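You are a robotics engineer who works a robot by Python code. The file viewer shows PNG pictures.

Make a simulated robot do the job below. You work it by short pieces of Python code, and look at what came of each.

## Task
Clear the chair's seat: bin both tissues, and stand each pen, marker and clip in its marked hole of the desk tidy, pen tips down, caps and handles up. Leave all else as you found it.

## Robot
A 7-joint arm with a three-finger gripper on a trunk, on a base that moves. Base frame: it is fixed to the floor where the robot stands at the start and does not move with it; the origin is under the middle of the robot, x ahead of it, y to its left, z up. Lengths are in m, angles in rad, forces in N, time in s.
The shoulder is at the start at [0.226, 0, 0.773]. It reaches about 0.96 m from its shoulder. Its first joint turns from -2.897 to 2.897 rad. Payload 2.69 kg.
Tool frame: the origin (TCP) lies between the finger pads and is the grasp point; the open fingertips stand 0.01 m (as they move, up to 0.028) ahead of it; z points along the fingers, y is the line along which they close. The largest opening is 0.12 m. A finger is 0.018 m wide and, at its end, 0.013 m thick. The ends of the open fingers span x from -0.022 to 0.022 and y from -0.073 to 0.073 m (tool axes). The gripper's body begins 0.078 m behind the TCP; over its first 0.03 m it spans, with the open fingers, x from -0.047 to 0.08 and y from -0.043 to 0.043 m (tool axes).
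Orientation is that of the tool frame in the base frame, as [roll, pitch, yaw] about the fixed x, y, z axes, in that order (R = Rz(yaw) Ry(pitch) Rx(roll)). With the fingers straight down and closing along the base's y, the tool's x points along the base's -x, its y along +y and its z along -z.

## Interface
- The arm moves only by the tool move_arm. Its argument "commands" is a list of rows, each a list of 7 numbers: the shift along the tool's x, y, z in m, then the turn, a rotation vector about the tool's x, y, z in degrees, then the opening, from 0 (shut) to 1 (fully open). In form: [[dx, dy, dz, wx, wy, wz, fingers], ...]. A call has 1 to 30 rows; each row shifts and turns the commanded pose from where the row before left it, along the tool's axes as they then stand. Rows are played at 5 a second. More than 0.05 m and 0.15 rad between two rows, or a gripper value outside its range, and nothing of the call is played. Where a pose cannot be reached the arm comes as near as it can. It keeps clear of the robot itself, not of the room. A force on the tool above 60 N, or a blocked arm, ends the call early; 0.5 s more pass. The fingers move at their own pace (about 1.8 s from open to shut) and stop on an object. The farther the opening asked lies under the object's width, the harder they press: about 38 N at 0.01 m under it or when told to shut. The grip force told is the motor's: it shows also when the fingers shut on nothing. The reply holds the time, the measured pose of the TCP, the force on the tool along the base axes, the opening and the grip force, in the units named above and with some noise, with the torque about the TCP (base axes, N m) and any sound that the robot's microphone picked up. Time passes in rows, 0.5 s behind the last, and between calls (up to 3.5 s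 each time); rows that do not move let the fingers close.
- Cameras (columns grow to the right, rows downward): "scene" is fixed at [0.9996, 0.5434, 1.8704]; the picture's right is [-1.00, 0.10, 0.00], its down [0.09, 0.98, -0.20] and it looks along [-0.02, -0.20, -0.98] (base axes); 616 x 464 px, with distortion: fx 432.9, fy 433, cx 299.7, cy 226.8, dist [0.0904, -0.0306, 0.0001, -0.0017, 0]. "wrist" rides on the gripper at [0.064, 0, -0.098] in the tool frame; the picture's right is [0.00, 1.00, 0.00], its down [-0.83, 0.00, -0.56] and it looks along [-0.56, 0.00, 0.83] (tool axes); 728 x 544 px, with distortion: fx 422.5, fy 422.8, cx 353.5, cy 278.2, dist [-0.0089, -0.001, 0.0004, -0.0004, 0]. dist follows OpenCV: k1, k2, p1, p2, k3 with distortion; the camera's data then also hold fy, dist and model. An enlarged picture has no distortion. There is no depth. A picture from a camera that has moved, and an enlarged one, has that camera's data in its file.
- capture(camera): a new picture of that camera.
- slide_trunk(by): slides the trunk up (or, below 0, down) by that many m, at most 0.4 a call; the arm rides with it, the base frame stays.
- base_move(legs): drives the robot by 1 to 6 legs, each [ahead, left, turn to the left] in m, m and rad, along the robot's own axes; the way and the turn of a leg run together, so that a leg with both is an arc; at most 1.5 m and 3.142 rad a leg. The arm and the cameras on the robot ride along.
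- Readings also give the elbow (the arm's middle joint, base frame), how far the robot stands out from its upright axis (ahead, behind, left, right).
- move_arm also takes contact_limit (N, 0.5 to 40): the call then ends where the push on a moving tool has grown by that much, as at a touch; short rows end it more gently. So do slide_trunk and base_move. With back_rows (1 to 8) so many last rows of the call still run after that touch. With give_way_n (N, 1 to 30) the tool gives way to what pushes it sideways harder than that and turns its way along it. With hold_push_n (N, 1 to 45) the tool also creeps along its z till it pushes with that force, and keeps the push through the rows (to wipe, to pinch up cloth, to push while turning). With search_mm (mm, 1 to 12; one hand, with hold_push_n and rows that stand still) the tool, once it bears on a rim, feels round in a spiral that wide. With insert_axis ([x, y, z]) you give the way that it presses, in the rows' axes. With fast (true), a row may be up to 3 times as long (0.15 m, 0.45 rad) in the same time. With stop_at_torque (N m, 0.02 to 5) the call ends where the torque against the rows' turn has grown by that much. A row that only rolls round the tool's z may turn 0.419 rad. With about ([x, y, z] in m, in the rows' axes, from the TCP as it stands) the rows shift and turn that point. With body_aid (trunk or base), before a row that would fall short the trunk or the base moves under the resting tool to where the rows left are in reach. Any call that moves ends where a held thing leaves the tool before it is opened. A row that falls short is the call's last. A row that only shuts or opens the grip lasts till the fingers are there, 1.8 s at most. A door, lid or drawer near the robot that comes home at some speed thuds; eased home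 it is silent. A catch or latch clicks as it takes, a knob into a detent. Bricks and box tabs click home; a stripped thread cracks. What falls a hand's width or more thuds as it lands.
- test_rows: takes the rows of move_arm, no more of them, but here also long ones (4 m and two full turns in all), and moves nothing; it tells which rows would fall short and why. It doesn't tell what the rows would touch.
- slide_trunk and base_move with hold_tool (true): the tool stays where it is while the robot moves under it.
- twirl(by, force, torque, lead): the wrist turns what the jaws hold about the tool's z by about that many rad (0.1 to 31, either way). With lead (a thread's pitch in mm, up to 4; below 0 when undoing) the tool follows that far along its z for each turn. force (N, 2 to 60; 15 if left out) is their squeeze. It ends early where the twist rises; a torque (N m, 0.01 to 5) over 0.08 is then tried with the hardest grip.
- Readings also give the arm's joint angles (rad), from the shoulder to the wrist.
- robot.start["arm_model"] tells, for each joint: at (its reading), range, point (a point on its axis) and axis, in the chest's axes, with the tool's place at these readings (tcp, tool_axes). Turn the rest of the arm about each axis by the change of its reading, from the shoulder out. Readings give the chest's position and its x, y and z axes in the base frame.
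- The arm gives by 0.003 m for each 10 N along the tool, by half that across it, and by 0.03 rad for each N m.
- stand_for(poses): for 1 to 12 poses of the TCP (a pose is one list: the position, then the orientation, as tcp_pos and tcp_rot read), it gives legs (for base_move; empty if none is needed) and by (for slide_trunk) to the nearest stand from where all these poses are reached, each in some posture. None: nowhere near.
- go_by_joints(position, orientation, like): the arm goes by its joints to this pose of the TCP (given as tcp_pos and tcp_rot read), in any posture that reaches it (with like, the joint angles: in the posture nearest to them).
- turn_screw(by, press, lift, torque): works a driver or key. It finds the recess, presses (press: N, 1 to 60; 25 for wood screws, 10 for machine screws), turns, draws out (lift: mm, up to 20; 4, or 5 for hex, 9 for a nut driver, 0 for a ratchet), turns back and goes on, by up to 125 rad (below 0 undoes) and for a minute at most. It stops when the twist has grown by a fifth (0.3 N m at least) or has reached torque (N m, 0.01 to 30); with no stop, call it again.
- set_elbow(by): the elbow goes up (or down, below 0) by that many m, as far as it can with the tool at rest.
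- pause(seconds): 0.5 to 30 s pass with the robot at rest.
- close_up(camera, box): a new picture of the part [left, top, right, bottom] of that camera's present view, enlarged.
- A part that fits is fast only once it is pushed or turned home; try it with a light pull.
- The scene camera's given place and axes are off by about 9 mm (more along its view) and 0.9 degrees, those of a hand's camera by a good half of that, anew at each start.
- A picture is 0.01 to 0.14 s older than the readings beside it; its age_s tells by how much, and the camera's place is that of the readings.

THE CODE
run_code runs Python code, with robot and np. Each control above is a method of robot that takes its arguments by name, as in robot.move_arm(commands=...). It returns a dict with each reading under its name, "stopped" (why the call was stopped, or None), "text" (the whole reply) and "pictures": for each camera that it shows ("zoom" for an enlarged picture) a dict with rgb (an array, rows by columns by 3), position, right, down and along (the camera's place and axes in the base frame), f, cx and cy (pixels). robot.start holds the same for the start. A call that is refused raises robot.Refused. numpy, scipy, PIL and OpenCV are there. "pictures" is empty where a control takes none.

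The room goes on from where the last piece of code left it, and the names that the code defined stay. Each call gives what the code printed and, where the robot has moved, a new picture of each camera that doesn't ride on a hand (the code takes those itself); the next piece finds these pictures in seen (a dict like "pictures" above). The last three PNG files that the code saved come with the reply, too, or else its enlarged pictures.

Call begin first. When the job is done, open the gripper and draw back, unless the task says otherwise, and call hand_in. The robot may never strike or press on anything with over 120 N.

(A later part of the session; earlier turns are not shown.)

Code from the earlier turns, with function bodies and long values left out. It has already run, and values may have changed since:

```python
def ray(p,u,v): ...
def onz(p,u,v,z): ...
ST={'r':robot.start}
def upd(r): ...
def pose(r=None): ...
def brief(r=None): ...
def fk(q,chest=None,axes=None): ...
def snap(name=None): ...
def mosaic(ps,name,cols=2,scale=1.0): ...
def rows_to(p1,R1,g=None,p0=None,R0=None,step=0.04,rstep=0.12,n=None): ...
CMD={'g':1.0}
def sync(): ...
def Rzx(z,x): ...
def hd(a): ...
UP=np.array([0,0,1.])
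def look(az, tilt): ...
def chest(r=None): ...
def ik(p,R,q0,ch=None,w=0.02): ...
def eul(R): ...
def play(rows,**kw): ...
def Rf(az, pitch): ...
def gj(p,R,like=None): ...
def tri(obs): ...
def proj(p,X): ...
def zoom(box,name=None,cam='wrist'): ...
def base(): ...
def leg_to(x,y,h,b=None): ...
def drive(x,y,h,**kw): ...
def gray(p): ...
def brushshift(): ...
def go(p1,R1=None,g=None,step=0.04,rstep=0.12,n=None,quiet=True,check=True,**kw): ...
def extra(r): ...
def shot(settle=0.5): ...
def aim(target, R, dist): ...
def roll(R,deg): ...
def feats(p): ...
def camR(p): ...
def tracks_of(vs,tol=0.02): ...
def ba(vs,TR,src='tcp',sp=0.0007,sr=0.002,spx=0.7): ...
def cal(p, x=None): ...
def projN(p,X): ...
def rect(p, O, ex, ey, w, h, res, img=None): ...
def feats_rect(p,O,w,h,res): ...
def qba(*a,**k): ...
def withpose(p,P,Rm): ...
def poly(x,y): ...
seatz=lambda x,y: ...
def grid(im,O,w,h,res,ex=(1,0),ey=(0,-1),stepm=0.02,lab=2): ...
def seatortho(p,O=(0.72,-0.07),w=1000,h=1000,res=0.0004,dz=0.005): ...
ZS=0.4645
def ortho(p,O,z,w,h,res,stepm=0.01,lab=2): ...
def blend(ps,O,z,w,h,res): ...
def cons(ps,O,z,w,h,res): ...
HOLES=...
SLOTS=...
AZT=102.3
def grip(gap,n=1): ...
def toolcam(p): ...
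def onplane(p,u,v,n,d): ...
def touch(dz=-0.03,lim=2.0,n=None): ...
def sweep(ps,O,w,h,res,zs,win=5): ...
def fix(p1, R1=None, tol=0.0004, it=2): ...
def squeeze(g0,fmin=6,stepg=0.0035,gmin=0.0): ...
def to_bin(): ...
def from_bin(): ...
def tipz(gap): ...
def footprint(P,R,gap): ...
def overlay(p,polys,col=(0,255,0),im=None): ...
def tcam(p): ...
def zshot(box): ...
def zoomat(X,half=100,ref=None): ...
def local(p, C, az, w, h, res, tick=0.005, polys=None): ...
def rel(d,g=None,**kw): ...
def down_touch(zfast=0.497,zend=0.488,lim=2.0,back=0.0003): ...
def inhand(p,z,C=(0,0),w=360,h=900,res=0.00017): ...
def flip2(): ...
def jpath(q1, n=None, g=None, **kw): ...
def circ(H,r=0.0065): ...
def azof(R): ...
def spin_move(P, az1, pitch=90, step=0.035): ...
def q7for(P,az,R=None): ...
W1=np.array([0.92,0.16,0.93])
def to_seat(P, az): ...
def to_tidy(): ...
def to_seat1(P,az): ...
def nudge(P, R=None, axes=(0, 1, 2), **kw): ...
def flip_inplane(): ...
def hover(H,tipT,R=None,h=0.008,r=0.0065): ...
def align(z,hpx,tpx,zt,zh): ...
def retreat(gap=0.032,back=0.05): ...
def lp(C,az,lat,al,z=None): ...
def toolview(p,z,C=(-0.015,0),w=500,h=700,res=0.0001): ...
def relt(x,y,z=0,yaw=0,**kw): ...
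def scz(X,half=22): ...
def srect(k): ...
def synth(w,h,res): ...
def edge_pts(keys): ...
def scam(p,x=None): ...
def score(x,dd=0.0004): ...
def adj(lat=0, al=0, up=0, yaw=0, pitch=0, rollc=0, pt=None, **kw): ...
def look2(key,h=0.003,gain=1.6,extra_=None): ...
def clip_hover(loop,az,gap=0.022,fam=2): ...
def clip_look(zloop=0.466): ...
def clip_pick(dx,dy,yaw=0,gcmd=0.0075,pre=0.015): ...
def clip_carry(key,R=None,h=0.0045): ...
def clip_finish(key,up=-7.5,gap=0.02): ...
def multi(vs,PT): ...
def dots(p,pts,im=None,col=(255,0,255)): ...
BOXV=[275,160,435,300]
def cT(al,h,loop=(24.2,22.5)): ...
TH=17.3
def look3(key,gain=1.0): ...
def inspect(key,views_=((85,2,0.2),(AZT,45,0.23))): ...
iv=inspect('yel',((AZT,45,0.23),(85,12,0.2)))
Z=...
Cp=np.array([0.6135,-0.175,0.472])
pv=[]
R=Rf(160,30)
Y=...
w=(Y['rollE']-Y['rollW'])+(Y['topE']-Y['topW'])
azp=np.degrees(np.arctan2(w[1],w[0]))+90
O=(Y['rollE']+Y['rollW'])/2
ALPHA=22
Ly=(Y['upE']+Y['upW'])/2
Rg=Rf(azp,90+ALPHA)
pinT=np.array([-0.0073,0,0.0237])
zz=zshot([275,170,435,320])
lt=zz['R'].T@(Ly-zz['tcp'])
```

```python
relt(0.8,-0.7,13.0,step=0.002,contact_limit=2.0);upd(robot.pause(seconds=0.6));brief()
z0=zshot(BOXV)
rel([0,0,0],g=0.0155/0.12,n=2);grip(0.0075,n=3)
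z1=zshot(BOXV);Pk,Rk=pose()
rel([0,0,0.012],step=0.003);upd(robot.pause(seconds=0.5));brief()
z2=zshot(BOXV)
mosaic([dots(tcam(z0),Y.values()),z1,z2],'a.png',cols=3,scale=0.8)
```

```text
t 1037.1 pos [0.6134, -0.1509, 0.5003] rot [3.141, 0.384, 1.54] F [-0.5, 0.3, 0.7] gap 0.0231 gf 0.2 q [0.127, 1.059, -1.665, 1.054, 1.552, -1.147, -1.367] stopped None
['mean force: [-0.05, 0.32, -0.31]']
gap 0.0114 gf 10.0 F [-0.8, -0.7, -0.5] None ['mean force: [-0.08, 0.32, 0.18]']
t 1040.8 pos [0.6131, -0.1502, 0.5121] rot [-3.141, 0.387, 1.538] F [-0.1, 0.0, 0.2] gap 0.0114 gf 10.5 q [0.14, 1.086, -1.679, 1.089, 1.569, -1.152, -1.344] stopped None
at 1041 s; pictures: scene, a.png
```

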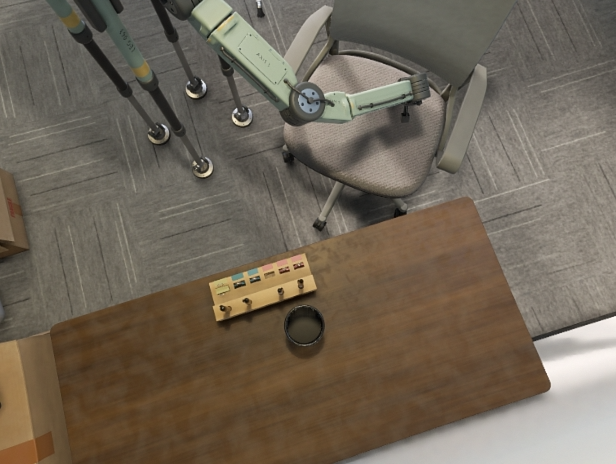

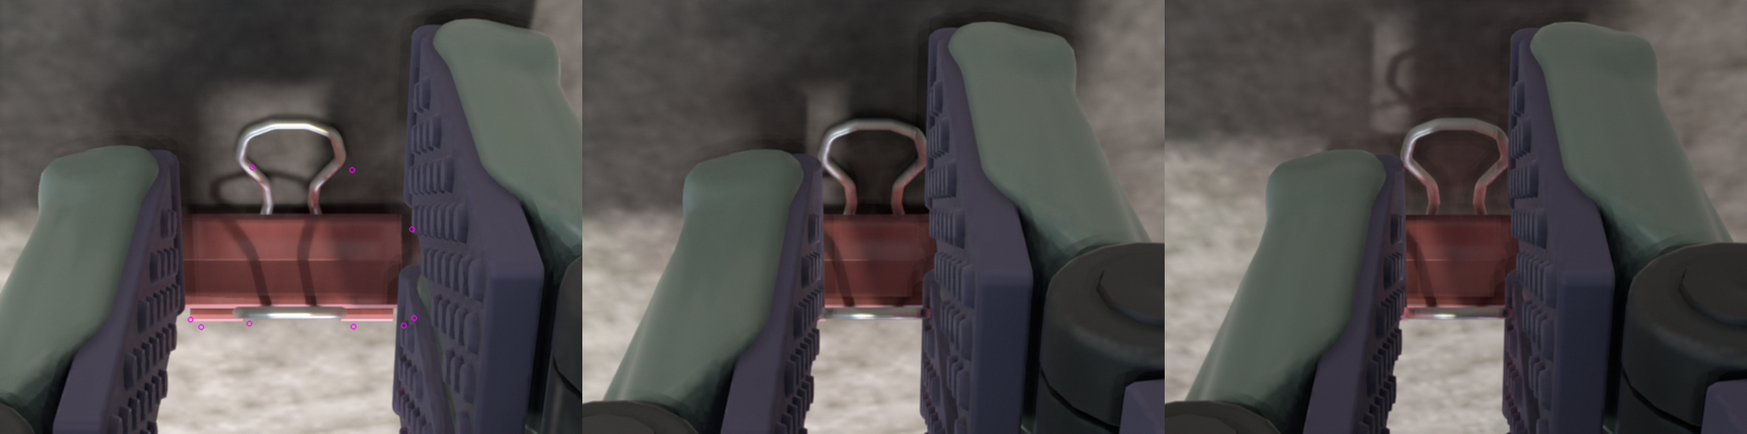

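```python
loopT=onplane(toolcam(z1),(874-582)/0.8,313/0.8,[0,0,1],0.0235);print(loopT);loopT[1]=0
LP=(18.8,18.7)
backT=cT(0.33-1.1*np.cos(np.radians(TH)),4.05-1.1*np.sin(np.radians(TH)),LP);topT=cT(14.6,8.5,LP);print(backT,topT)
rel([0.01,0.03,0.05],step=0.015)
go([0.76,-0.04,0.68],Rf(azp,90),step=0.03)
CMD['az']=azp;spin_move(W1,135);go([1.03,0.30,0.97],Rf(105,40));brief()
RV=Rf(AZT,TH+ALPHA);print(RV@(topT-backT))
Sx=SLOTS['p3']
go(Sx+[0,0,0.10]-hd(AZT)*0.03-RV@backT,RV,step=0.025)
go(Sx+[0,0,0.045]-RV@backT,RV,step=0.012);upd(robot.pause(seconds=0.5))
nudge(Sx+[0,0,0.004]-RV@backT,RV,step=0.004,contact_limit=2.0)
zC,zB=look3('p3',gain=1.3)
```

```text
[-0.008   0.0001  0.0235]
[-0.0205  0.      0.0447] [-0.008   0.      0.0345]
t 1048.8 pos [1.0303, 0.2989, 0.971] rot [-3.132, -0.872, 1.83] F [0.3, -0.2, -0.2] gap 0.0114 gf 11.0 q [1.716, 1.641, -1.297, 2.328, 0.99, -1.415, -1.894] stopped None
[ 0.    -0.     0.016]
['mean force: [-0.09, 0.0, -0.09]']
model mouth: lat -0.3 al 0.1 up 2.9; top 18.9
at 1055 s; pictures: scene, a.png
```

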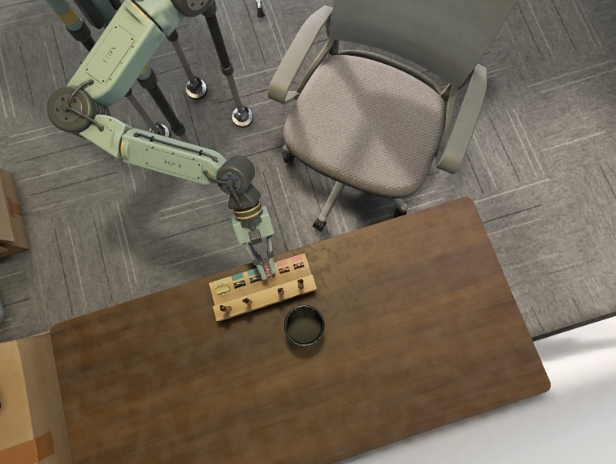

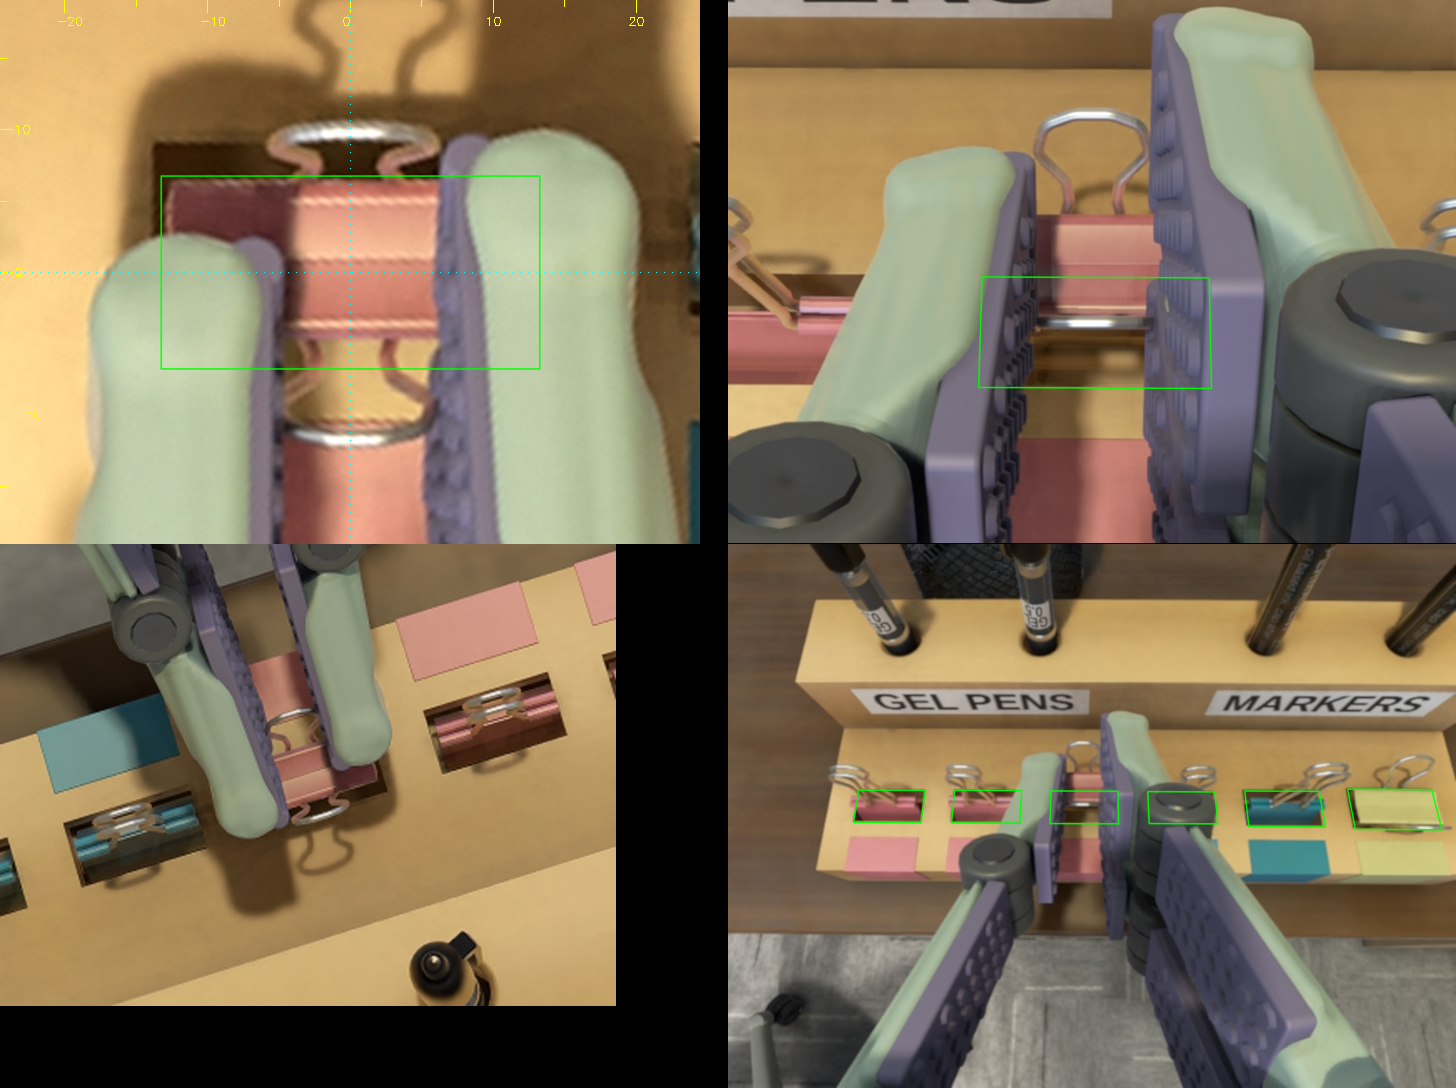

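```python
adj(al=-0.6,up=-1.2,step=0.001,contact_limit=1.8)
adj(up=-8.5,step=0.0008,contact_limit=1.8)
zC,zB=look3('p3',gain=1.3)
```

```text
['mean force: [-0.01, 0.62, -0.22]']
model mouth: lat -0.8 al -0.7 up -7.0; top 9.0
at 1059 s; pictures: scene, a.png
```

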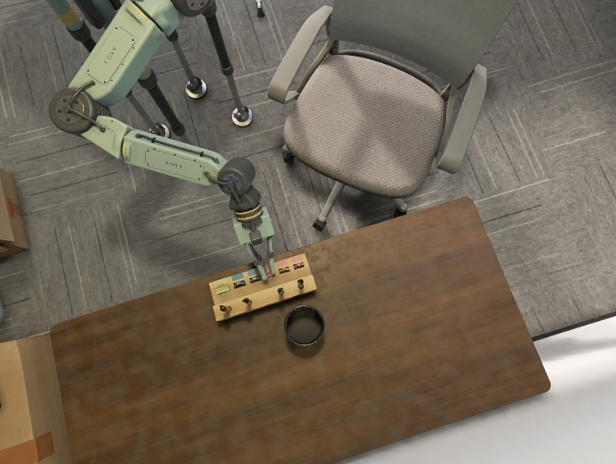

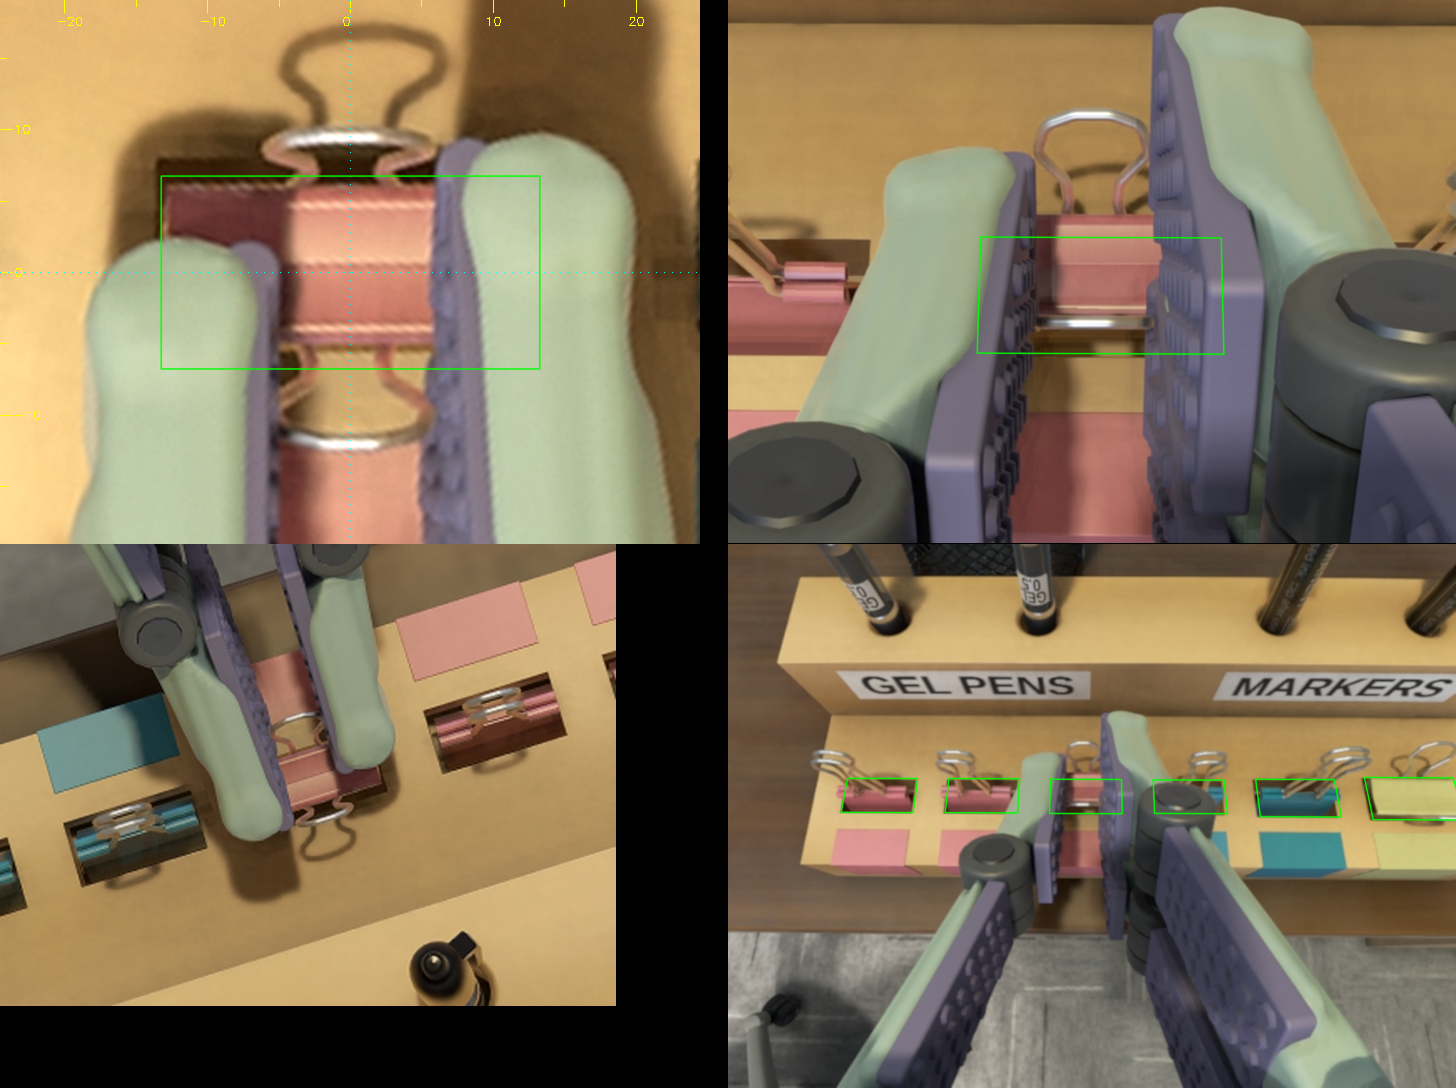

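```python
import inspect as _insp
print(brief())
shot(0.8)
```

```text
t 1059.3 pos [1.0692, 0.4034, 0.8025] rot [-3.141, -0.889, 1.785] F [0.1, -0.1, -0.1] gap 0.0114 gf 11.3 q [1.737, 1.37, -1.676, 2.051, 0.55, -1.124, -1.974] stopped None
None
at 1060 s; pictures: scene
```

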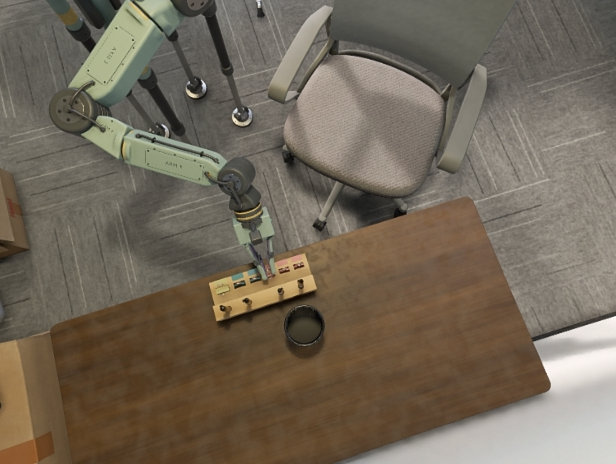

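```python
adj(al=-0.25,lat=0.25,up=-1.5,step=0.0008,contact_limit=1.8)
brief()
X=CMD['p']+CMD['R']@backT
print(X, SLOTS['p3'])
```

```text
t 1060.7 pos [1.069, 0.4021, 0.8018] rot [-3.141, -0.889, 1.785] F [0.0, -0.1, -0.6] gap 0.0114 gf 10.3 q [1.738, 1.368, -1.677, 2.049, 0.546, -1.122, -1.972] stopped None
[1.0653 0.4255 0.7584] [1.0652 0.4256 0.7655]
at 1061 s; pictures: scene
```

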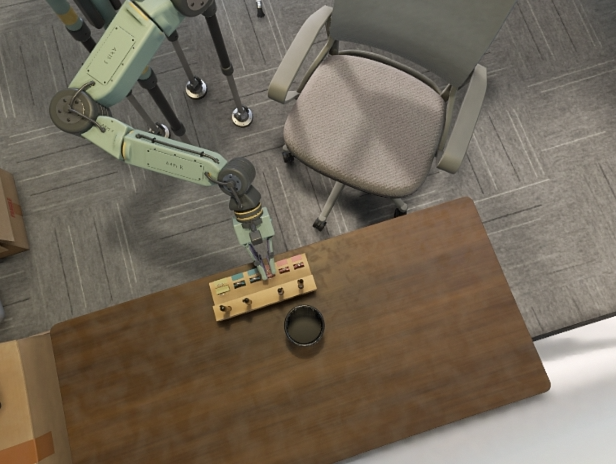

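```python
adj(up=-3,step=0.0007,contact_limit=1.8)
brief()
look3('p3')
```

```text
STOPPED stopped in row 5: the force on the tool changed by as much as was asked; the commanded pose now lies on the row's line, as far along as the tool got
t 1062.4 pos [1.0699, 0.4019, 0.8014] rot [-3.141, -0.889, 1.785] F [0.3, -0.3, -0.3] gap 0.0114 gf 10.5 q [1.74, 1.365, -1.682, 2.053, 0.541, -1.122, -1.97] stopped stopped in row 5: the force on the tool changed by as much as was asked; the commanded pose now lies on the row's line, as far along as the tool got
  err [ 0.0001 -0.0022  0.0019] [-0.0014  0.0031  0.0011] elbow [1.4331, 0.06, 0.9541]
["stopped in row 5: the force on the tool changed by as much as was asked; the commanded pose now lies on the row's line, as far along as the tool got"]
t 1062.4 pos [1.0699, 0.4019, 0.8014] rot [-3.141, -0.889, 1.785] F [0.3, -0.3, -0.3] gap 0.0114 gf 10.5 q [1.74, 1.365, -1.682, 2.053, 0.541, -1.122, -1.97] stopped stopped in row 5: the force on the tool changed by as much as was asked; the commanded pose now lies on the row's line, as far along as the tool got
['mean force: [-0.01, 0.06, 0.17]']
model mouth: lat -0.6 al -2.2 up -8.1; top 7.9
at 1063 s; pictures: scene, a.png
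```

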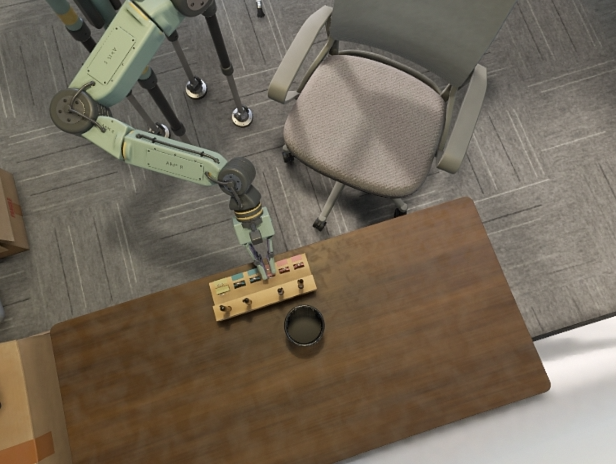

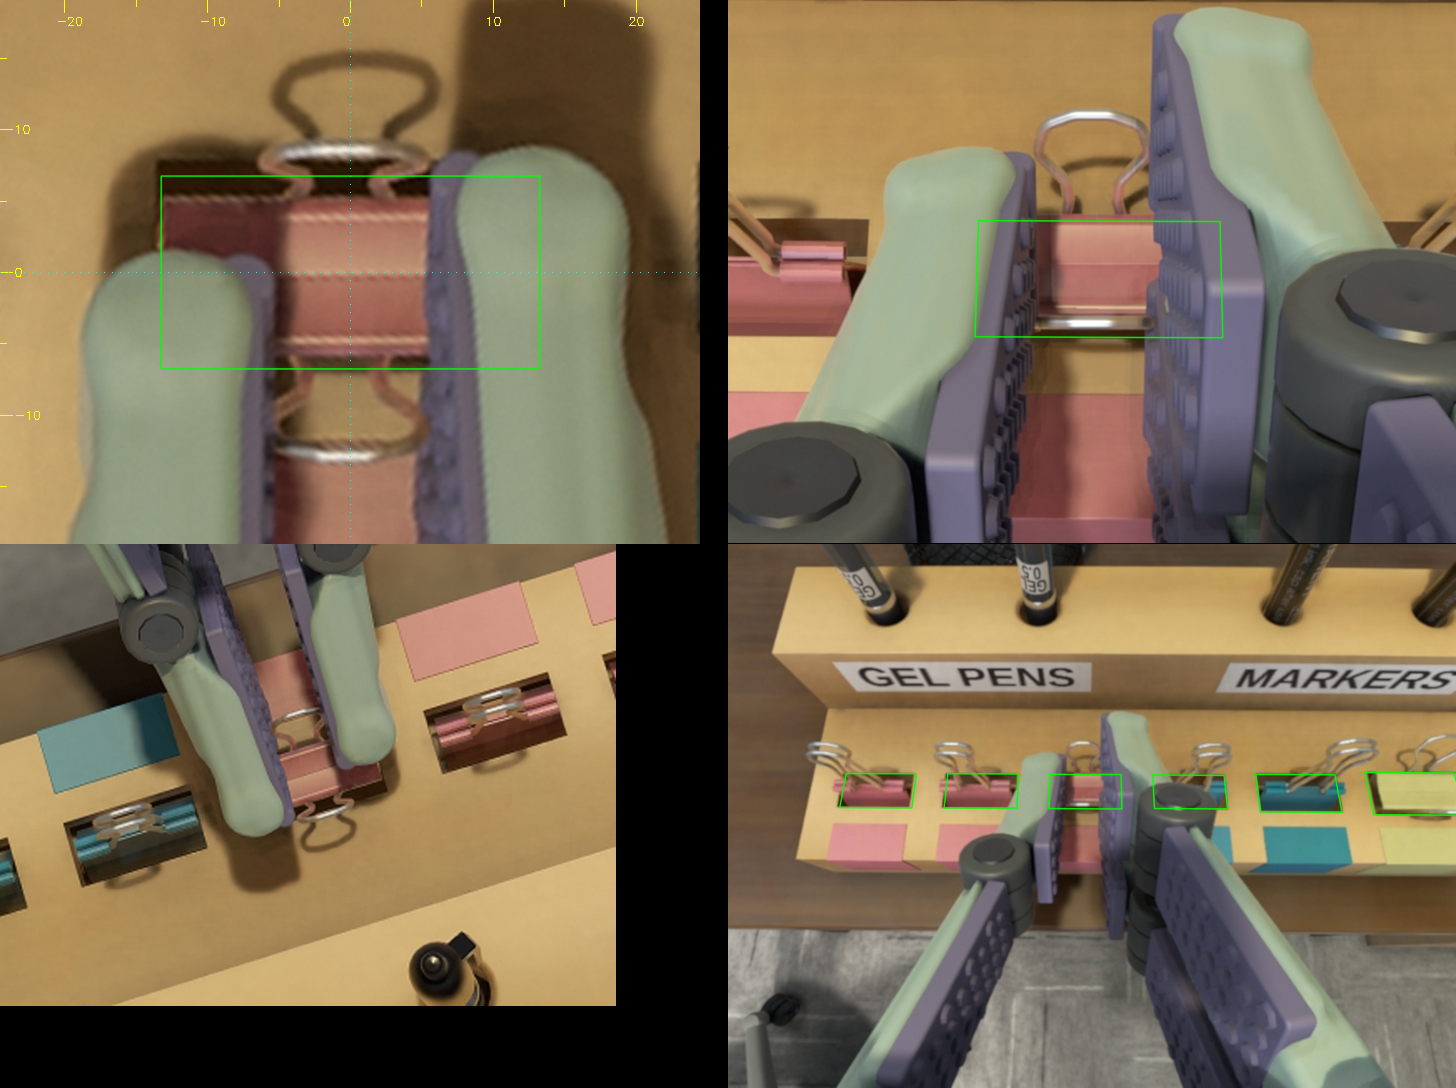

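```python
print(CMD['p'], pose()[0], backT, topT)
print({k:v for k,v in ST['r'].items() if k not in('pictures','text')})
```

```text
[1.0699 0.4019 0.8014] [1.0697 0.402  0.8014] [-0.0205  0.      0.0447] [-0.008   0.      0.0345]
{'stopped': None, 'clock': 1063.0, 'tcp_pos': [1.0697, 0.402, 0.8014], 'tcp_rot': [-3.141, -0.889, 1.785], 'wrist_force': [0.2, 0.0, -0.5], 'mean force': [-0.01, 0.06, 0.17], 'moment': [0.02, 0.0, -0.02], 'finger_gap': 0.0114, 'grip_force': 10.9, 'joint angles': [1.738, 1.365, -1.682, 2.053, 0.541, -1.122, -1.97], 'elbow': [1.4308, 0.0597, 0.9601], 'trunk travel left (down, up)': [-0.612, 0.001], 'robot x, y, heading': [1.358, -0.3396, 2.439], 'stands out': [0.731, 0.306, 0.306, 0.421], 'chest position': [1.2603, -0.2586, 1.0348], 'chest axes': [[-0.7639, 0.6453, 0.0], [-0.6453, -0.7639, 0.0], [0.0, 0.0, 1.0]]}
at 1063 s; pictures: none, as the robot has not moved
```

```python
def st(tag):
    r=upd(robot.pause(seconds=0.8));p,R=pose();d=p+R@backT-SLOTS['p3']
    print(tag,'mouth lat %.1f al %.1f up %.1f'%(d@hd(AZT-90)*1000,d@hd(AZT)*1000,d[2]*1000),'F',r['mean force'],'M',r['moment'],'gap',r['finger_gap'])
    return np.array(r['mean force'])
adj(al=0.5,step=0.0008);F=st('al')
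for i in range(5):
    adj(up=-0.5,step=0.0008);F=st(i)
    if np.linalg.norm(F)>1.0: break
look3('p3')
```

```text
al mouth lat 0.0 al -1.5 up -9.1 F [0.22, -0.02, 0.15] M [-0.04, -0.01, -0.03] gap 0.0114
0 mouth lat 0.1 al -1.6 up -9.1 F [0.21, 0.36, 2.75] M [0.01, 0.02, 0.01] gap 0.0114
['mean force: [-0.27, 0.18, 2.49]']
model mouth: lat 0.1 al -1.6 up -9.1; top 6.9
at 1066 s; pictures: scene, a.png
```

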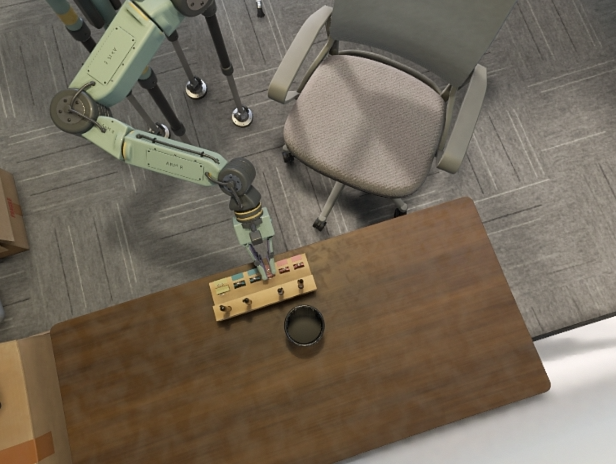

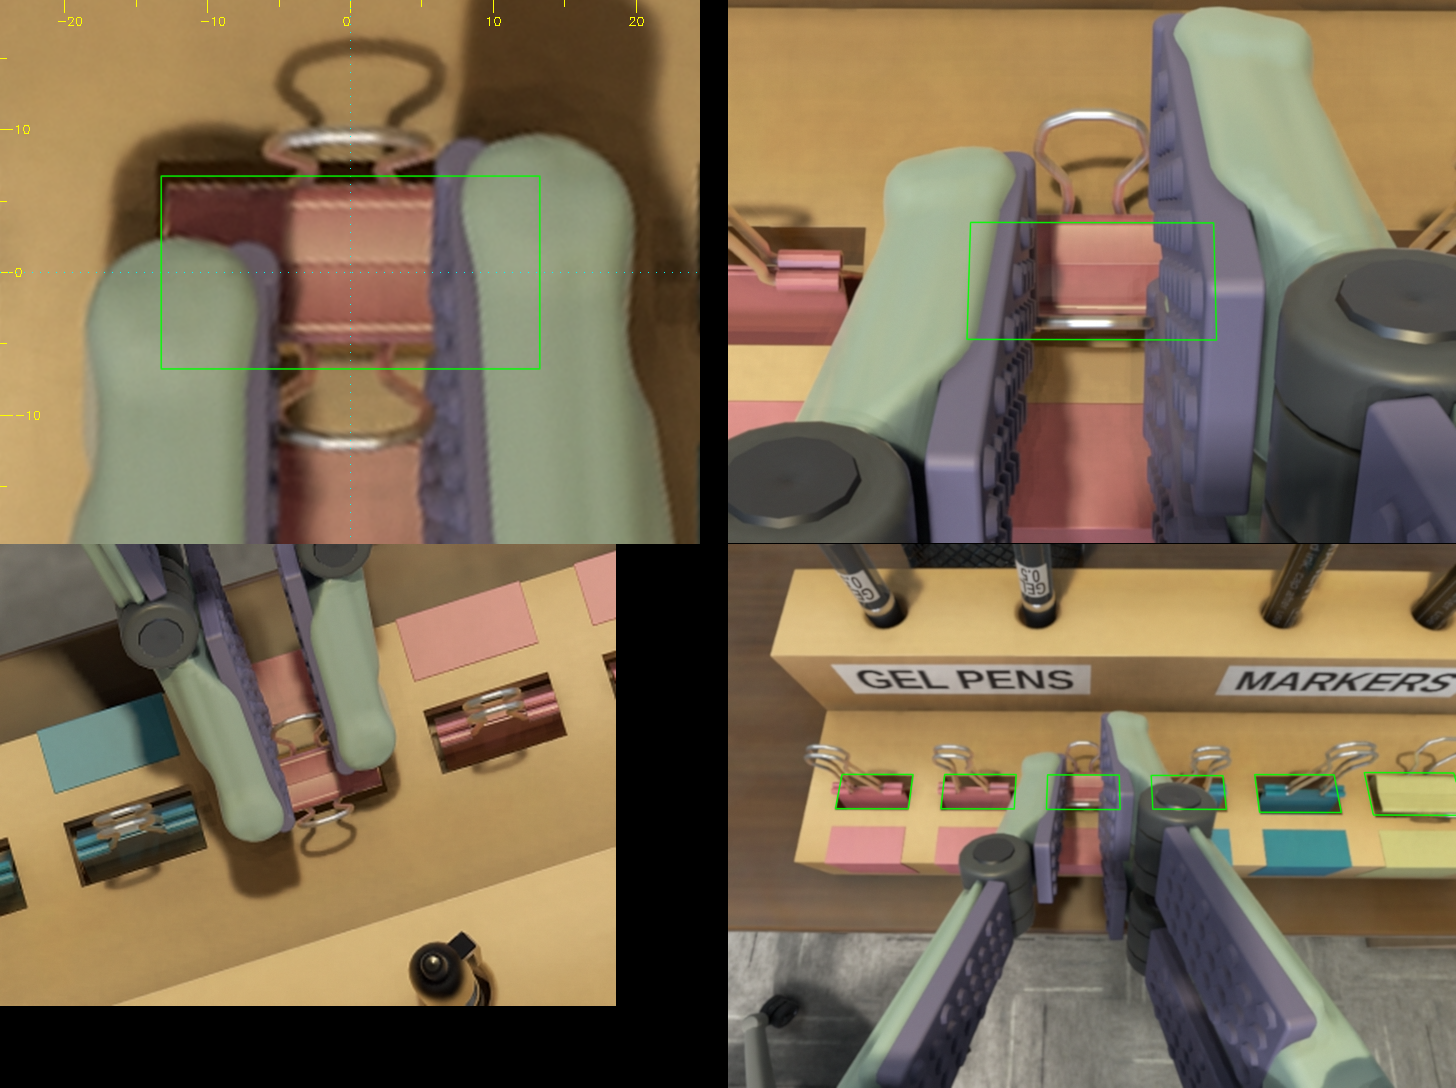

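```python
adj(up=0.6,al=-0.1,step=0.0008);st('up')
grip(0.02,n=3)
shot(0.8)
look3('p3')
```

```text
up mouth lat 0.0 al -1.7 up -9.2 F [0.12, 0.06, 0.72] M [-0.01, -0.01, -0.05] gap 0.0114
gap 0.0204 gf 0.0 F [-0.5, 0.4, 1.8] None ['mean force: [-0.36, -0.03, 0.82]']
['mean force: [-0.3, -0.5, 2.13]']
model mouth: lat -0.1 al -1.7 up -8.7; top 7.4
at 1070 s; pictures: scene, a.png
```

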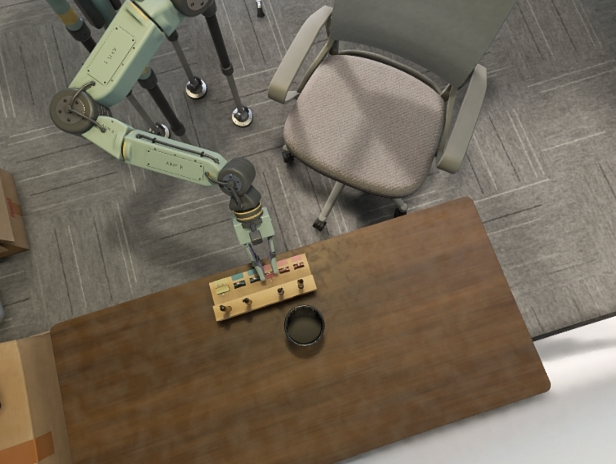

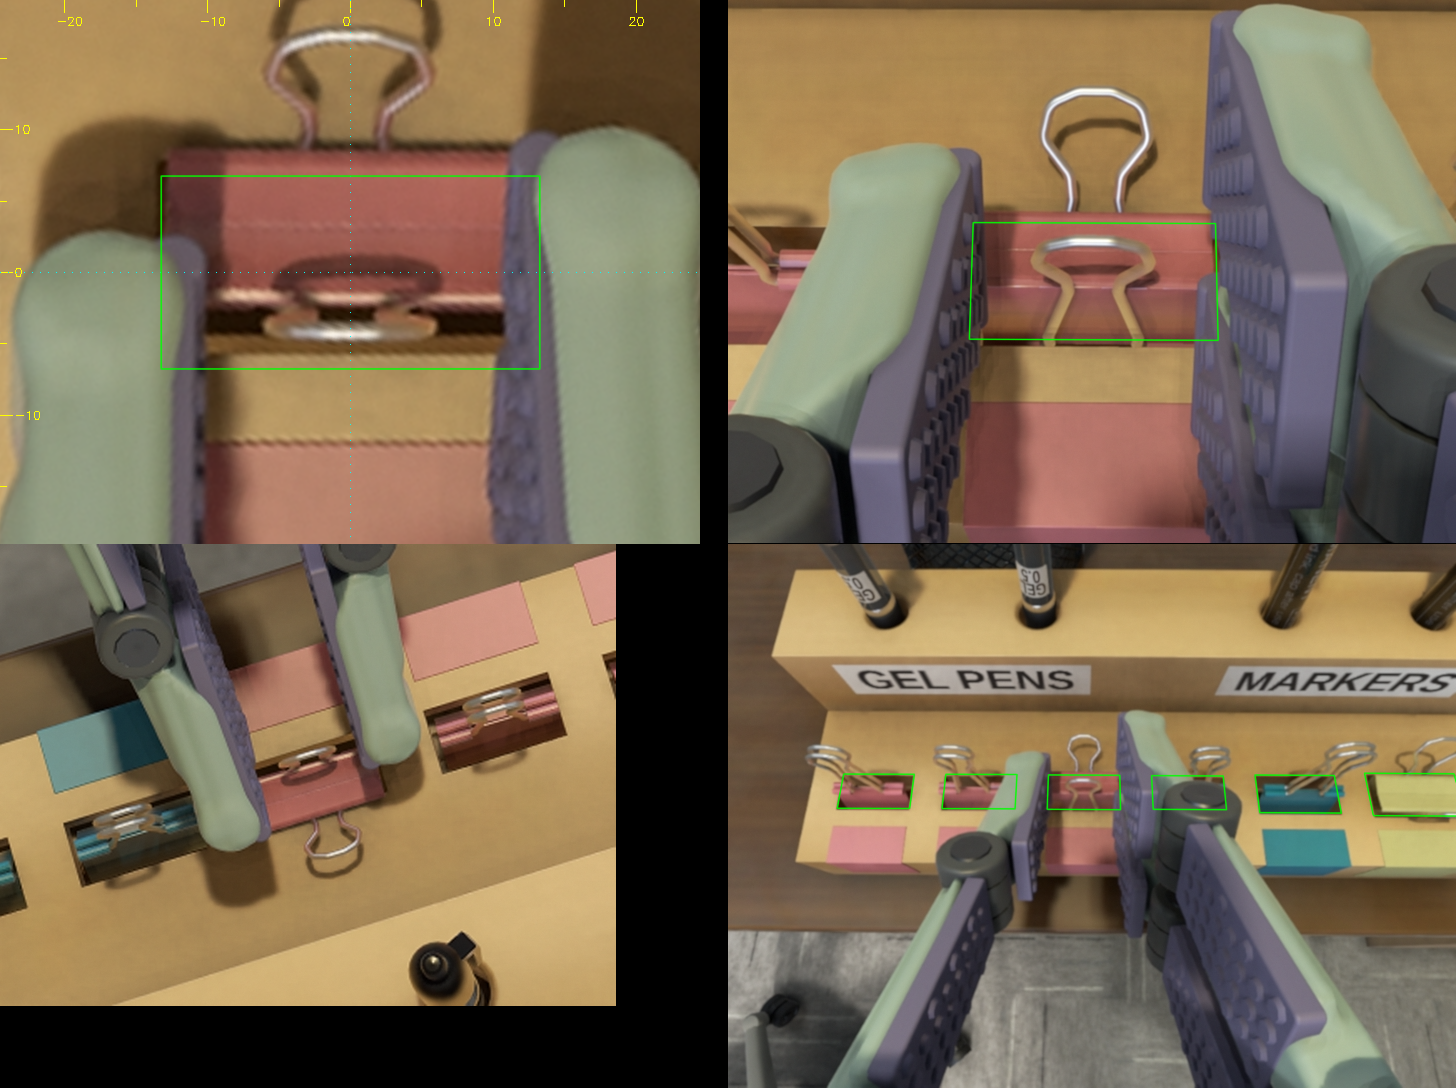

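```python
P_rel,R_rel=CMD['p'].copy(),CMD['R'].copy()
rel(UP*0.0015,step=0.001)
relt(0,0,-25,step=0.005); rel(-hd(AZT)*0.02+UP*0.03,step=0.01)
grip(0.06)
iv=inspect('p3',((AZT,45,0.23),(85,12,0.2)))
zC=scz(SLOTS['p3']+[0,0,0.01],25)
mosaic(iv+[zC],'a.png')
```

```text
gap 0.0605 gf 0.0 F [0.8, -0.4, -0.4] None ['mean force: [-0.13, -0.04, 0.2]']
at 1078 s; pictures: scene, a.png
```

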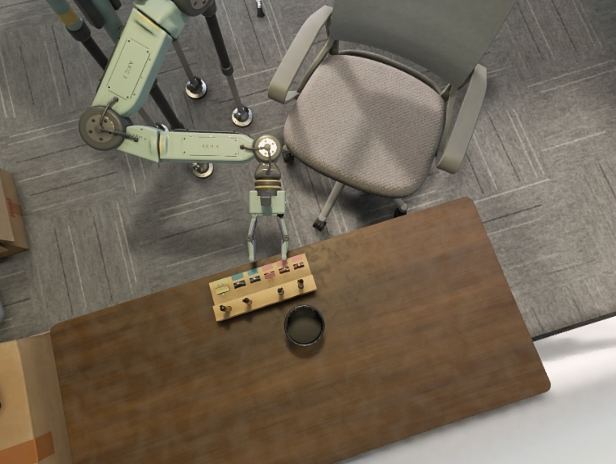

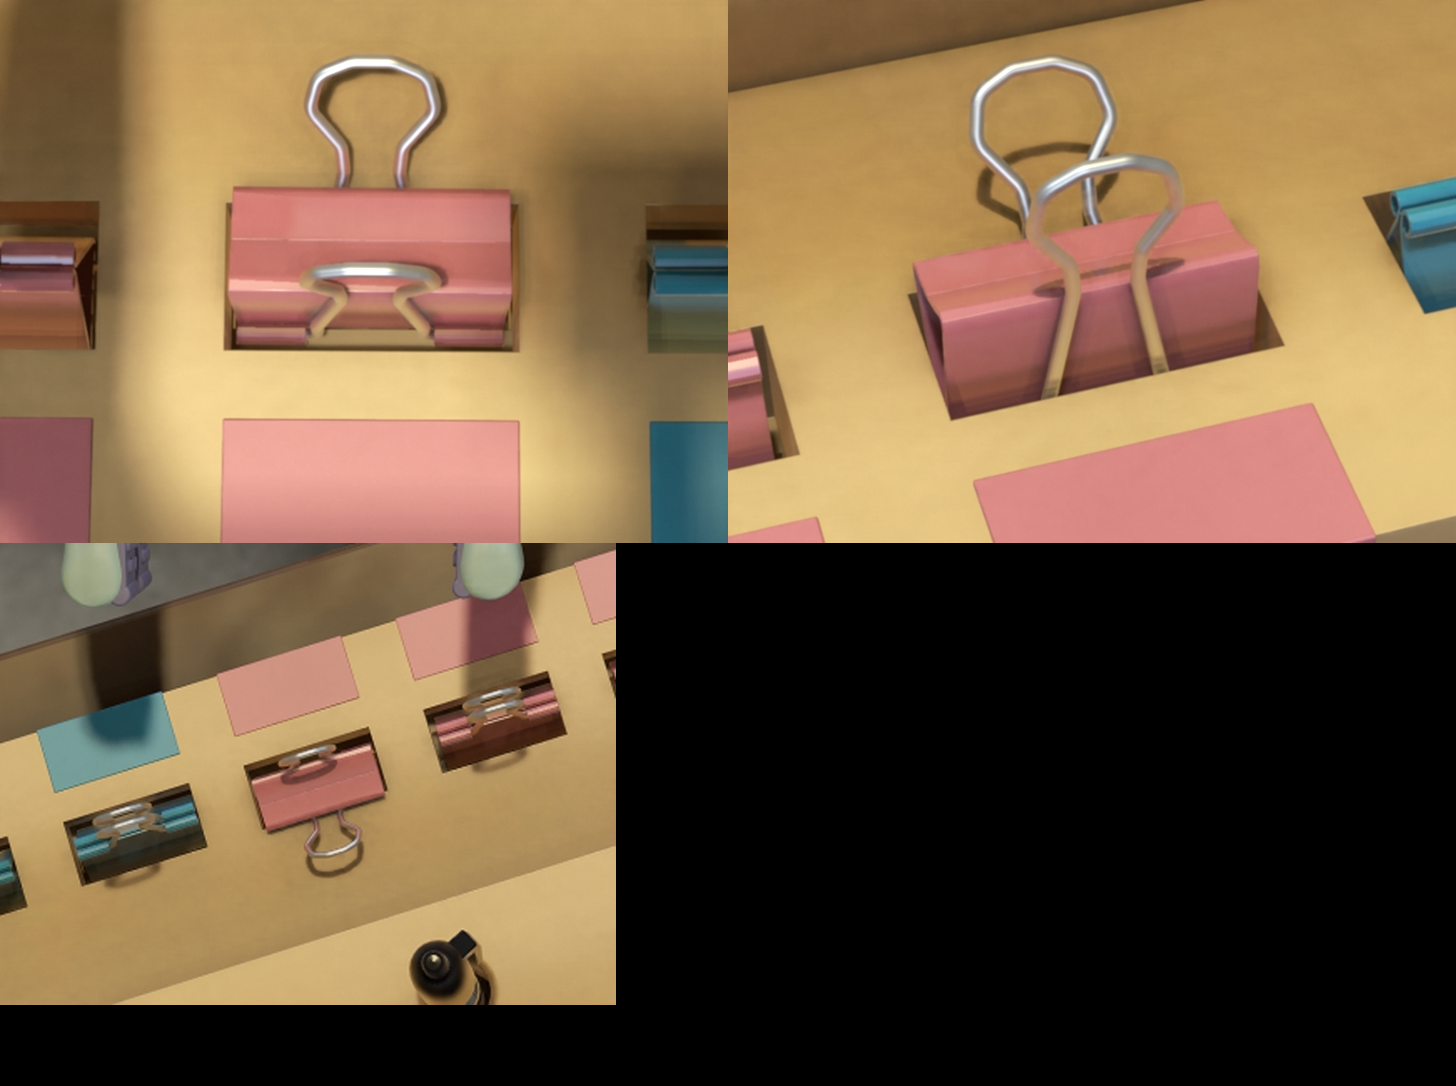

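```python
PT={'bFL':[(233,187),(186,263)],'bFR':[(510,191),(490,202)],'bNL':[(229,290),(216,316)],'bNR':[(513,294),(530,252)],
 'sFL':[(227,203),(180,295)],'sNL':[(223,350),(223,420)],'sNR':[(520,352),(556,345)],'nl':[(371,269),(390,163)],'fl':[(373,63),(318,63)],
 'labFL':[(223,419),(246,481)],'labFR':[(520,421),(584,404)]}
Xs=multi(iv,PT)
def tid(X,O=None):
    d=X-(SLOTS['p3'] if O is None else O);return np.round([d@hd(AZT-90)*1000,d@hd(AZT)*1000,d[2]*1000],1)
for k,v in Xs.items(): print(k,tid(v))
```

```text
rms 0.7075441482188671
bFL [-12.3   8.6   1.3]
bFR [12.9  8.3  1.3]
bNL [-12.3  -1.7   5.8]
bNR [12.7 -1.9  5.5]
sFL [-13.1   7.7  -1.3]
sNL [-13.1  -6.   -1.2]
sNR [13.7 -6.1 -1.1]
nl [ 0.8 -2.3 18.7]
fl [ 0.9 17.4 11.6]
labFL [-13.  -12.3  -1.1]
labFR [ 13.7 -12.4  -1.1]
at 1078 s; pictures: none, as the robot has not moved
```

```python
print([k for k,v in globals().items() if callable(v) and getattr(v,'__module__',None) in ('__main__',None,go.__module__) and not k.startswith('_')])
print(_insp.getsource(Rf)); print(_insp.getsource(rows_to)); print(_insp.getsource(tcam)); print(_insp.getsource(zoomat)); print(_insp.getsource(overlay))
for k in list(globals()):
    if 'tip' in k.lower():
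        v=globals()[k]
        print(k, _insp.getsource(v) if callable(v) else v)
print({k:tid(v) for k,v in SLOTS.items()}, {k:tid(np.array(v)) for k,v in HOLES.items()} if isinstance(HOLES,dict) else HOLES)
brief()
```

```text
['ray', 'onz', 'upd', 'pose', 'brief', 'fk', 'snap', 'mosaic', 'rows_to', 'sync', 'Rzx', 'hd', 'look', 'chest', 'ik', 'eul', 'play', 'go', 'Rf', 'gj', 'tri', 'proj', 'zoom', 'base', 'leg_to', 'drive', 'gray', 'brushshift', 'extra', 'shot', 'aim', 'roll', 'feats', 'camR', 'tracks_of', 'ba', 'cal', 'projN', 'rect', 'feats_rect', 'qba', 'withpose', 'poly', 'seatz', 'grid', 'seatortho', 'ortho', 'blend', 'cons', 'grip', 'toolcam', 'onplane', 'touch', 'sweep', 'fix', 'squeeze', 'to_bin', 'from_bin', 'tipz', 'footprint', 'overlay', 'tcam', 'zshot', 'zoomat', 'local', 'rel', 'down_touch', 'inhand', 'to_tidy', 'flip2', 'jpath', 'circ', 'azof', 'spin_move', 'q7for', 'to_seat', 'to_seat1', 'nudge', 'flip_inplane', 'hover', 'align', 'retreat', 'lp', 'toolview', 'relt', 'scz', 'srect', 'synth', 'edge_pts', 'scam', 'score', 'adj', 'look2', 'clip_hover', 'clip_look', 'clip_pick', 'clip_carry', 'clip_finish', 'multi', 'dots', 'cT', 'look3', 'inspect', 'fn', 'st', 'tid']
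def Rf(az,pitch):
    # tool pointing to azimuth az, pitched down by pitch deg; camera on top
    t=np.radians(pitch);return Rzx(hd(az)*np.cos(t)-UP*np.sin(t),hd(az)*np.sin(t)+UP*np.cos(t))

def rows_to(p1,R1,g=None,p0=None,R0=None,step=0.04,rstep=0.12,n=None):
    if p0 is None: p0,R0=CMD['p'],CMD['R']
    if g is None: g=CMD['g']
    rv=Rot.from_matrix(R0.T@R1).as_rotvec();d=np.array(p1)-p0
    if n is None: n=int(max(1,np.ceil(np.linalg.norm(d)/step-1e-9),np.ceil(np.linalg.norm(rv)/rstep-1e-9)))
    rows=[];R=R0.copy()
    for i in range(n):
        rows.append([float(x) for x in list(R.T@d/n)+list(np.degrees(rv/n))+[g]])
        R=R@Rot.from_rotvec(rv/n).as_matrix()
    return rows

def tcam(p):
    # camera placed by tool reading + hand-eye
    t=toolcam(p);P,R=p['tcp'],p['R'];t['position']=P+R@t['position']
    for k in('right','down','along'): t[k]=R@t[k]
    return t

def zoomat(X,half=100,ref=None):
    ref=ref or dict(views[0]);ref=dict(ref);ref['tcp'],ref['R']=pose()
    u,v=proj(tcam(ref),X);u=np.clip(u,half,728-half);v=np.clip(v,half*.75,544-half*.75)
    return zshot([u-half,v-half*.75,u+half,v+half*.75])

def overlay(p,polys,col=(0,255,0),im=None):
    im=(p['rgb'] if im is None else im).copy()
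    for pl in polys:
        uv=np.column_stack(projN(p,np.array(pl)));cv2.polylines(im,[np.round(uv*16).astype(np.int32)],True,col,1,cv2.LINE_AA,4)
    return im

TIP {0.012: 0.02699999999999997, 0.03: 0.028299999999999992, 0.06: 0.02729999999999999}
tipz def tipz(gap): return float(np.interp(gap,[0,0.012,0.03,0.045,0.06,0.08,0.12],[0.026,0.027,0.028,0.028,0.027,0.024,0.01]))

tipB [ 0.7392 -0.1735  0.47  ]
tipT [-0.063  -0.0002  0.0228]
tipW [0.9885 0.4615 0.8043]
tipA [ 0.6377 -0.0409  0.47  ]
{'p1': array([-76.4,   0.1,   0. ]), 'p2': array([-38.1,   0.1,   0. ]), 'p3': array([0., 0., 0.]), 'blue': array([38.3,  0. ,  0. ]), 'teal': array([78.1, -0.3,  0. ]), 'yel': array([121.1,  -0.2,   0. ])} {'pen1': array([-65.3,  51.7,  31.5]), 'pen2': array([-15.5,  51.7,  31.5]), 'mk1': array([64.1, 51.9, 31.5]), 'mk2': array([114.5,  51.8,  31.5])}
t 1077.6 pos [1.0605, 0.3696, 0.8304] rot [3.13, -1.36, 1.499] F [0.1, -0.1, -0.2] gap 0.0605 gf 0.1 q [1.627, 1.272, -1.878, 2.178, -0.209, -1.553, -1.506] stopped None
at 1078 s; pictures: none, as the robot has not moved
```

```python
grip(0.04)
def TP(lat,al,up): return SLOTS['p3']+(hd(AZT-90)*lat+hd(AZT)*al+UP*up)/1000
Rh=Rf(AZT-90,90)
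go(TP(0,-70,130),Rf(AZT,60),step=0.02)
go(TP(0,-60,130),Rf(AZT,88),step=0.02)
t=robot.test_rows(commands=rows_to(TP(0,-60,130),Rh));print(t['text'])
brief()
```

```text
gap 0.0393 gf 0.0 F [0.7, 0.4, 0.4] None ['mean force: [-0.04, 0.21, -0.01]']
every row is in reach
t 1082.3 pos [1.0769, 0.369, 0.8951] rot [3.14, -0.038, 1.79] F [0.4, 0.4, -0.9] gap 0.0397 gf 0.0 q [1.428, 1.6, -1.339, 1.513, 1.559, -1.778, -2.405] stopped None
at 1082 s; pictures: scene
```

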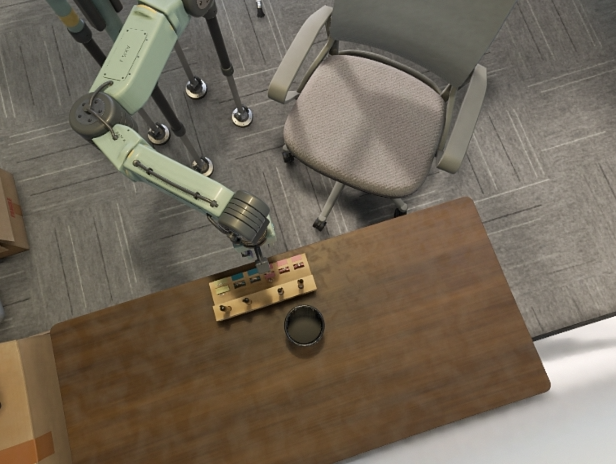

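```python
go(TP(0,-60,130),Rh)
brief()
# far pad face at along=+1.5 -> TCP at 1.5-20
go(TP(0.8,-18.5,28+45),Rh,step=0.01,contact_limit=3)
brief()
a=shot(0.6);z=zoomat(TP(0,0,20),80)
def wire(c,im=None):
    P=lambda k:Xs[k]
    return overlay(c,[[P('bFL'),P('bFR'),P('bNR'),P('bNL')],[P('nl'),P('nl')+UP*0.003],[P('fl'),P('fl')+UP*0.003]],im=im)
mosaic([wire(tcam(a)),z,seen['scene'] if 'scene' in seen else z],'a.png')
```

```text
t 1085.5 pos [1.0763, 0.3667, 0.8956] rot [-3.14, -0.004, 0.211] F [0.5, 1.1, 0.1] gap 0.0397 gf 0.0 q [1.421, 1.681, -1.419, 1.471, 1.663, -1.733, -0.846] stopped None
t 1088.7 pos [1.0699, 0.4104, 0.8371] rot [-3.141, -0.004, 0.214] F [0.1, 0.0, 0.4] gap 0.0397 gf 0.0 q [1.332, 1.606, -1.494, 1.302, 1.583, -1.656, -0.942] stopped None
at 1089 s; pictures: scene, a.png
```

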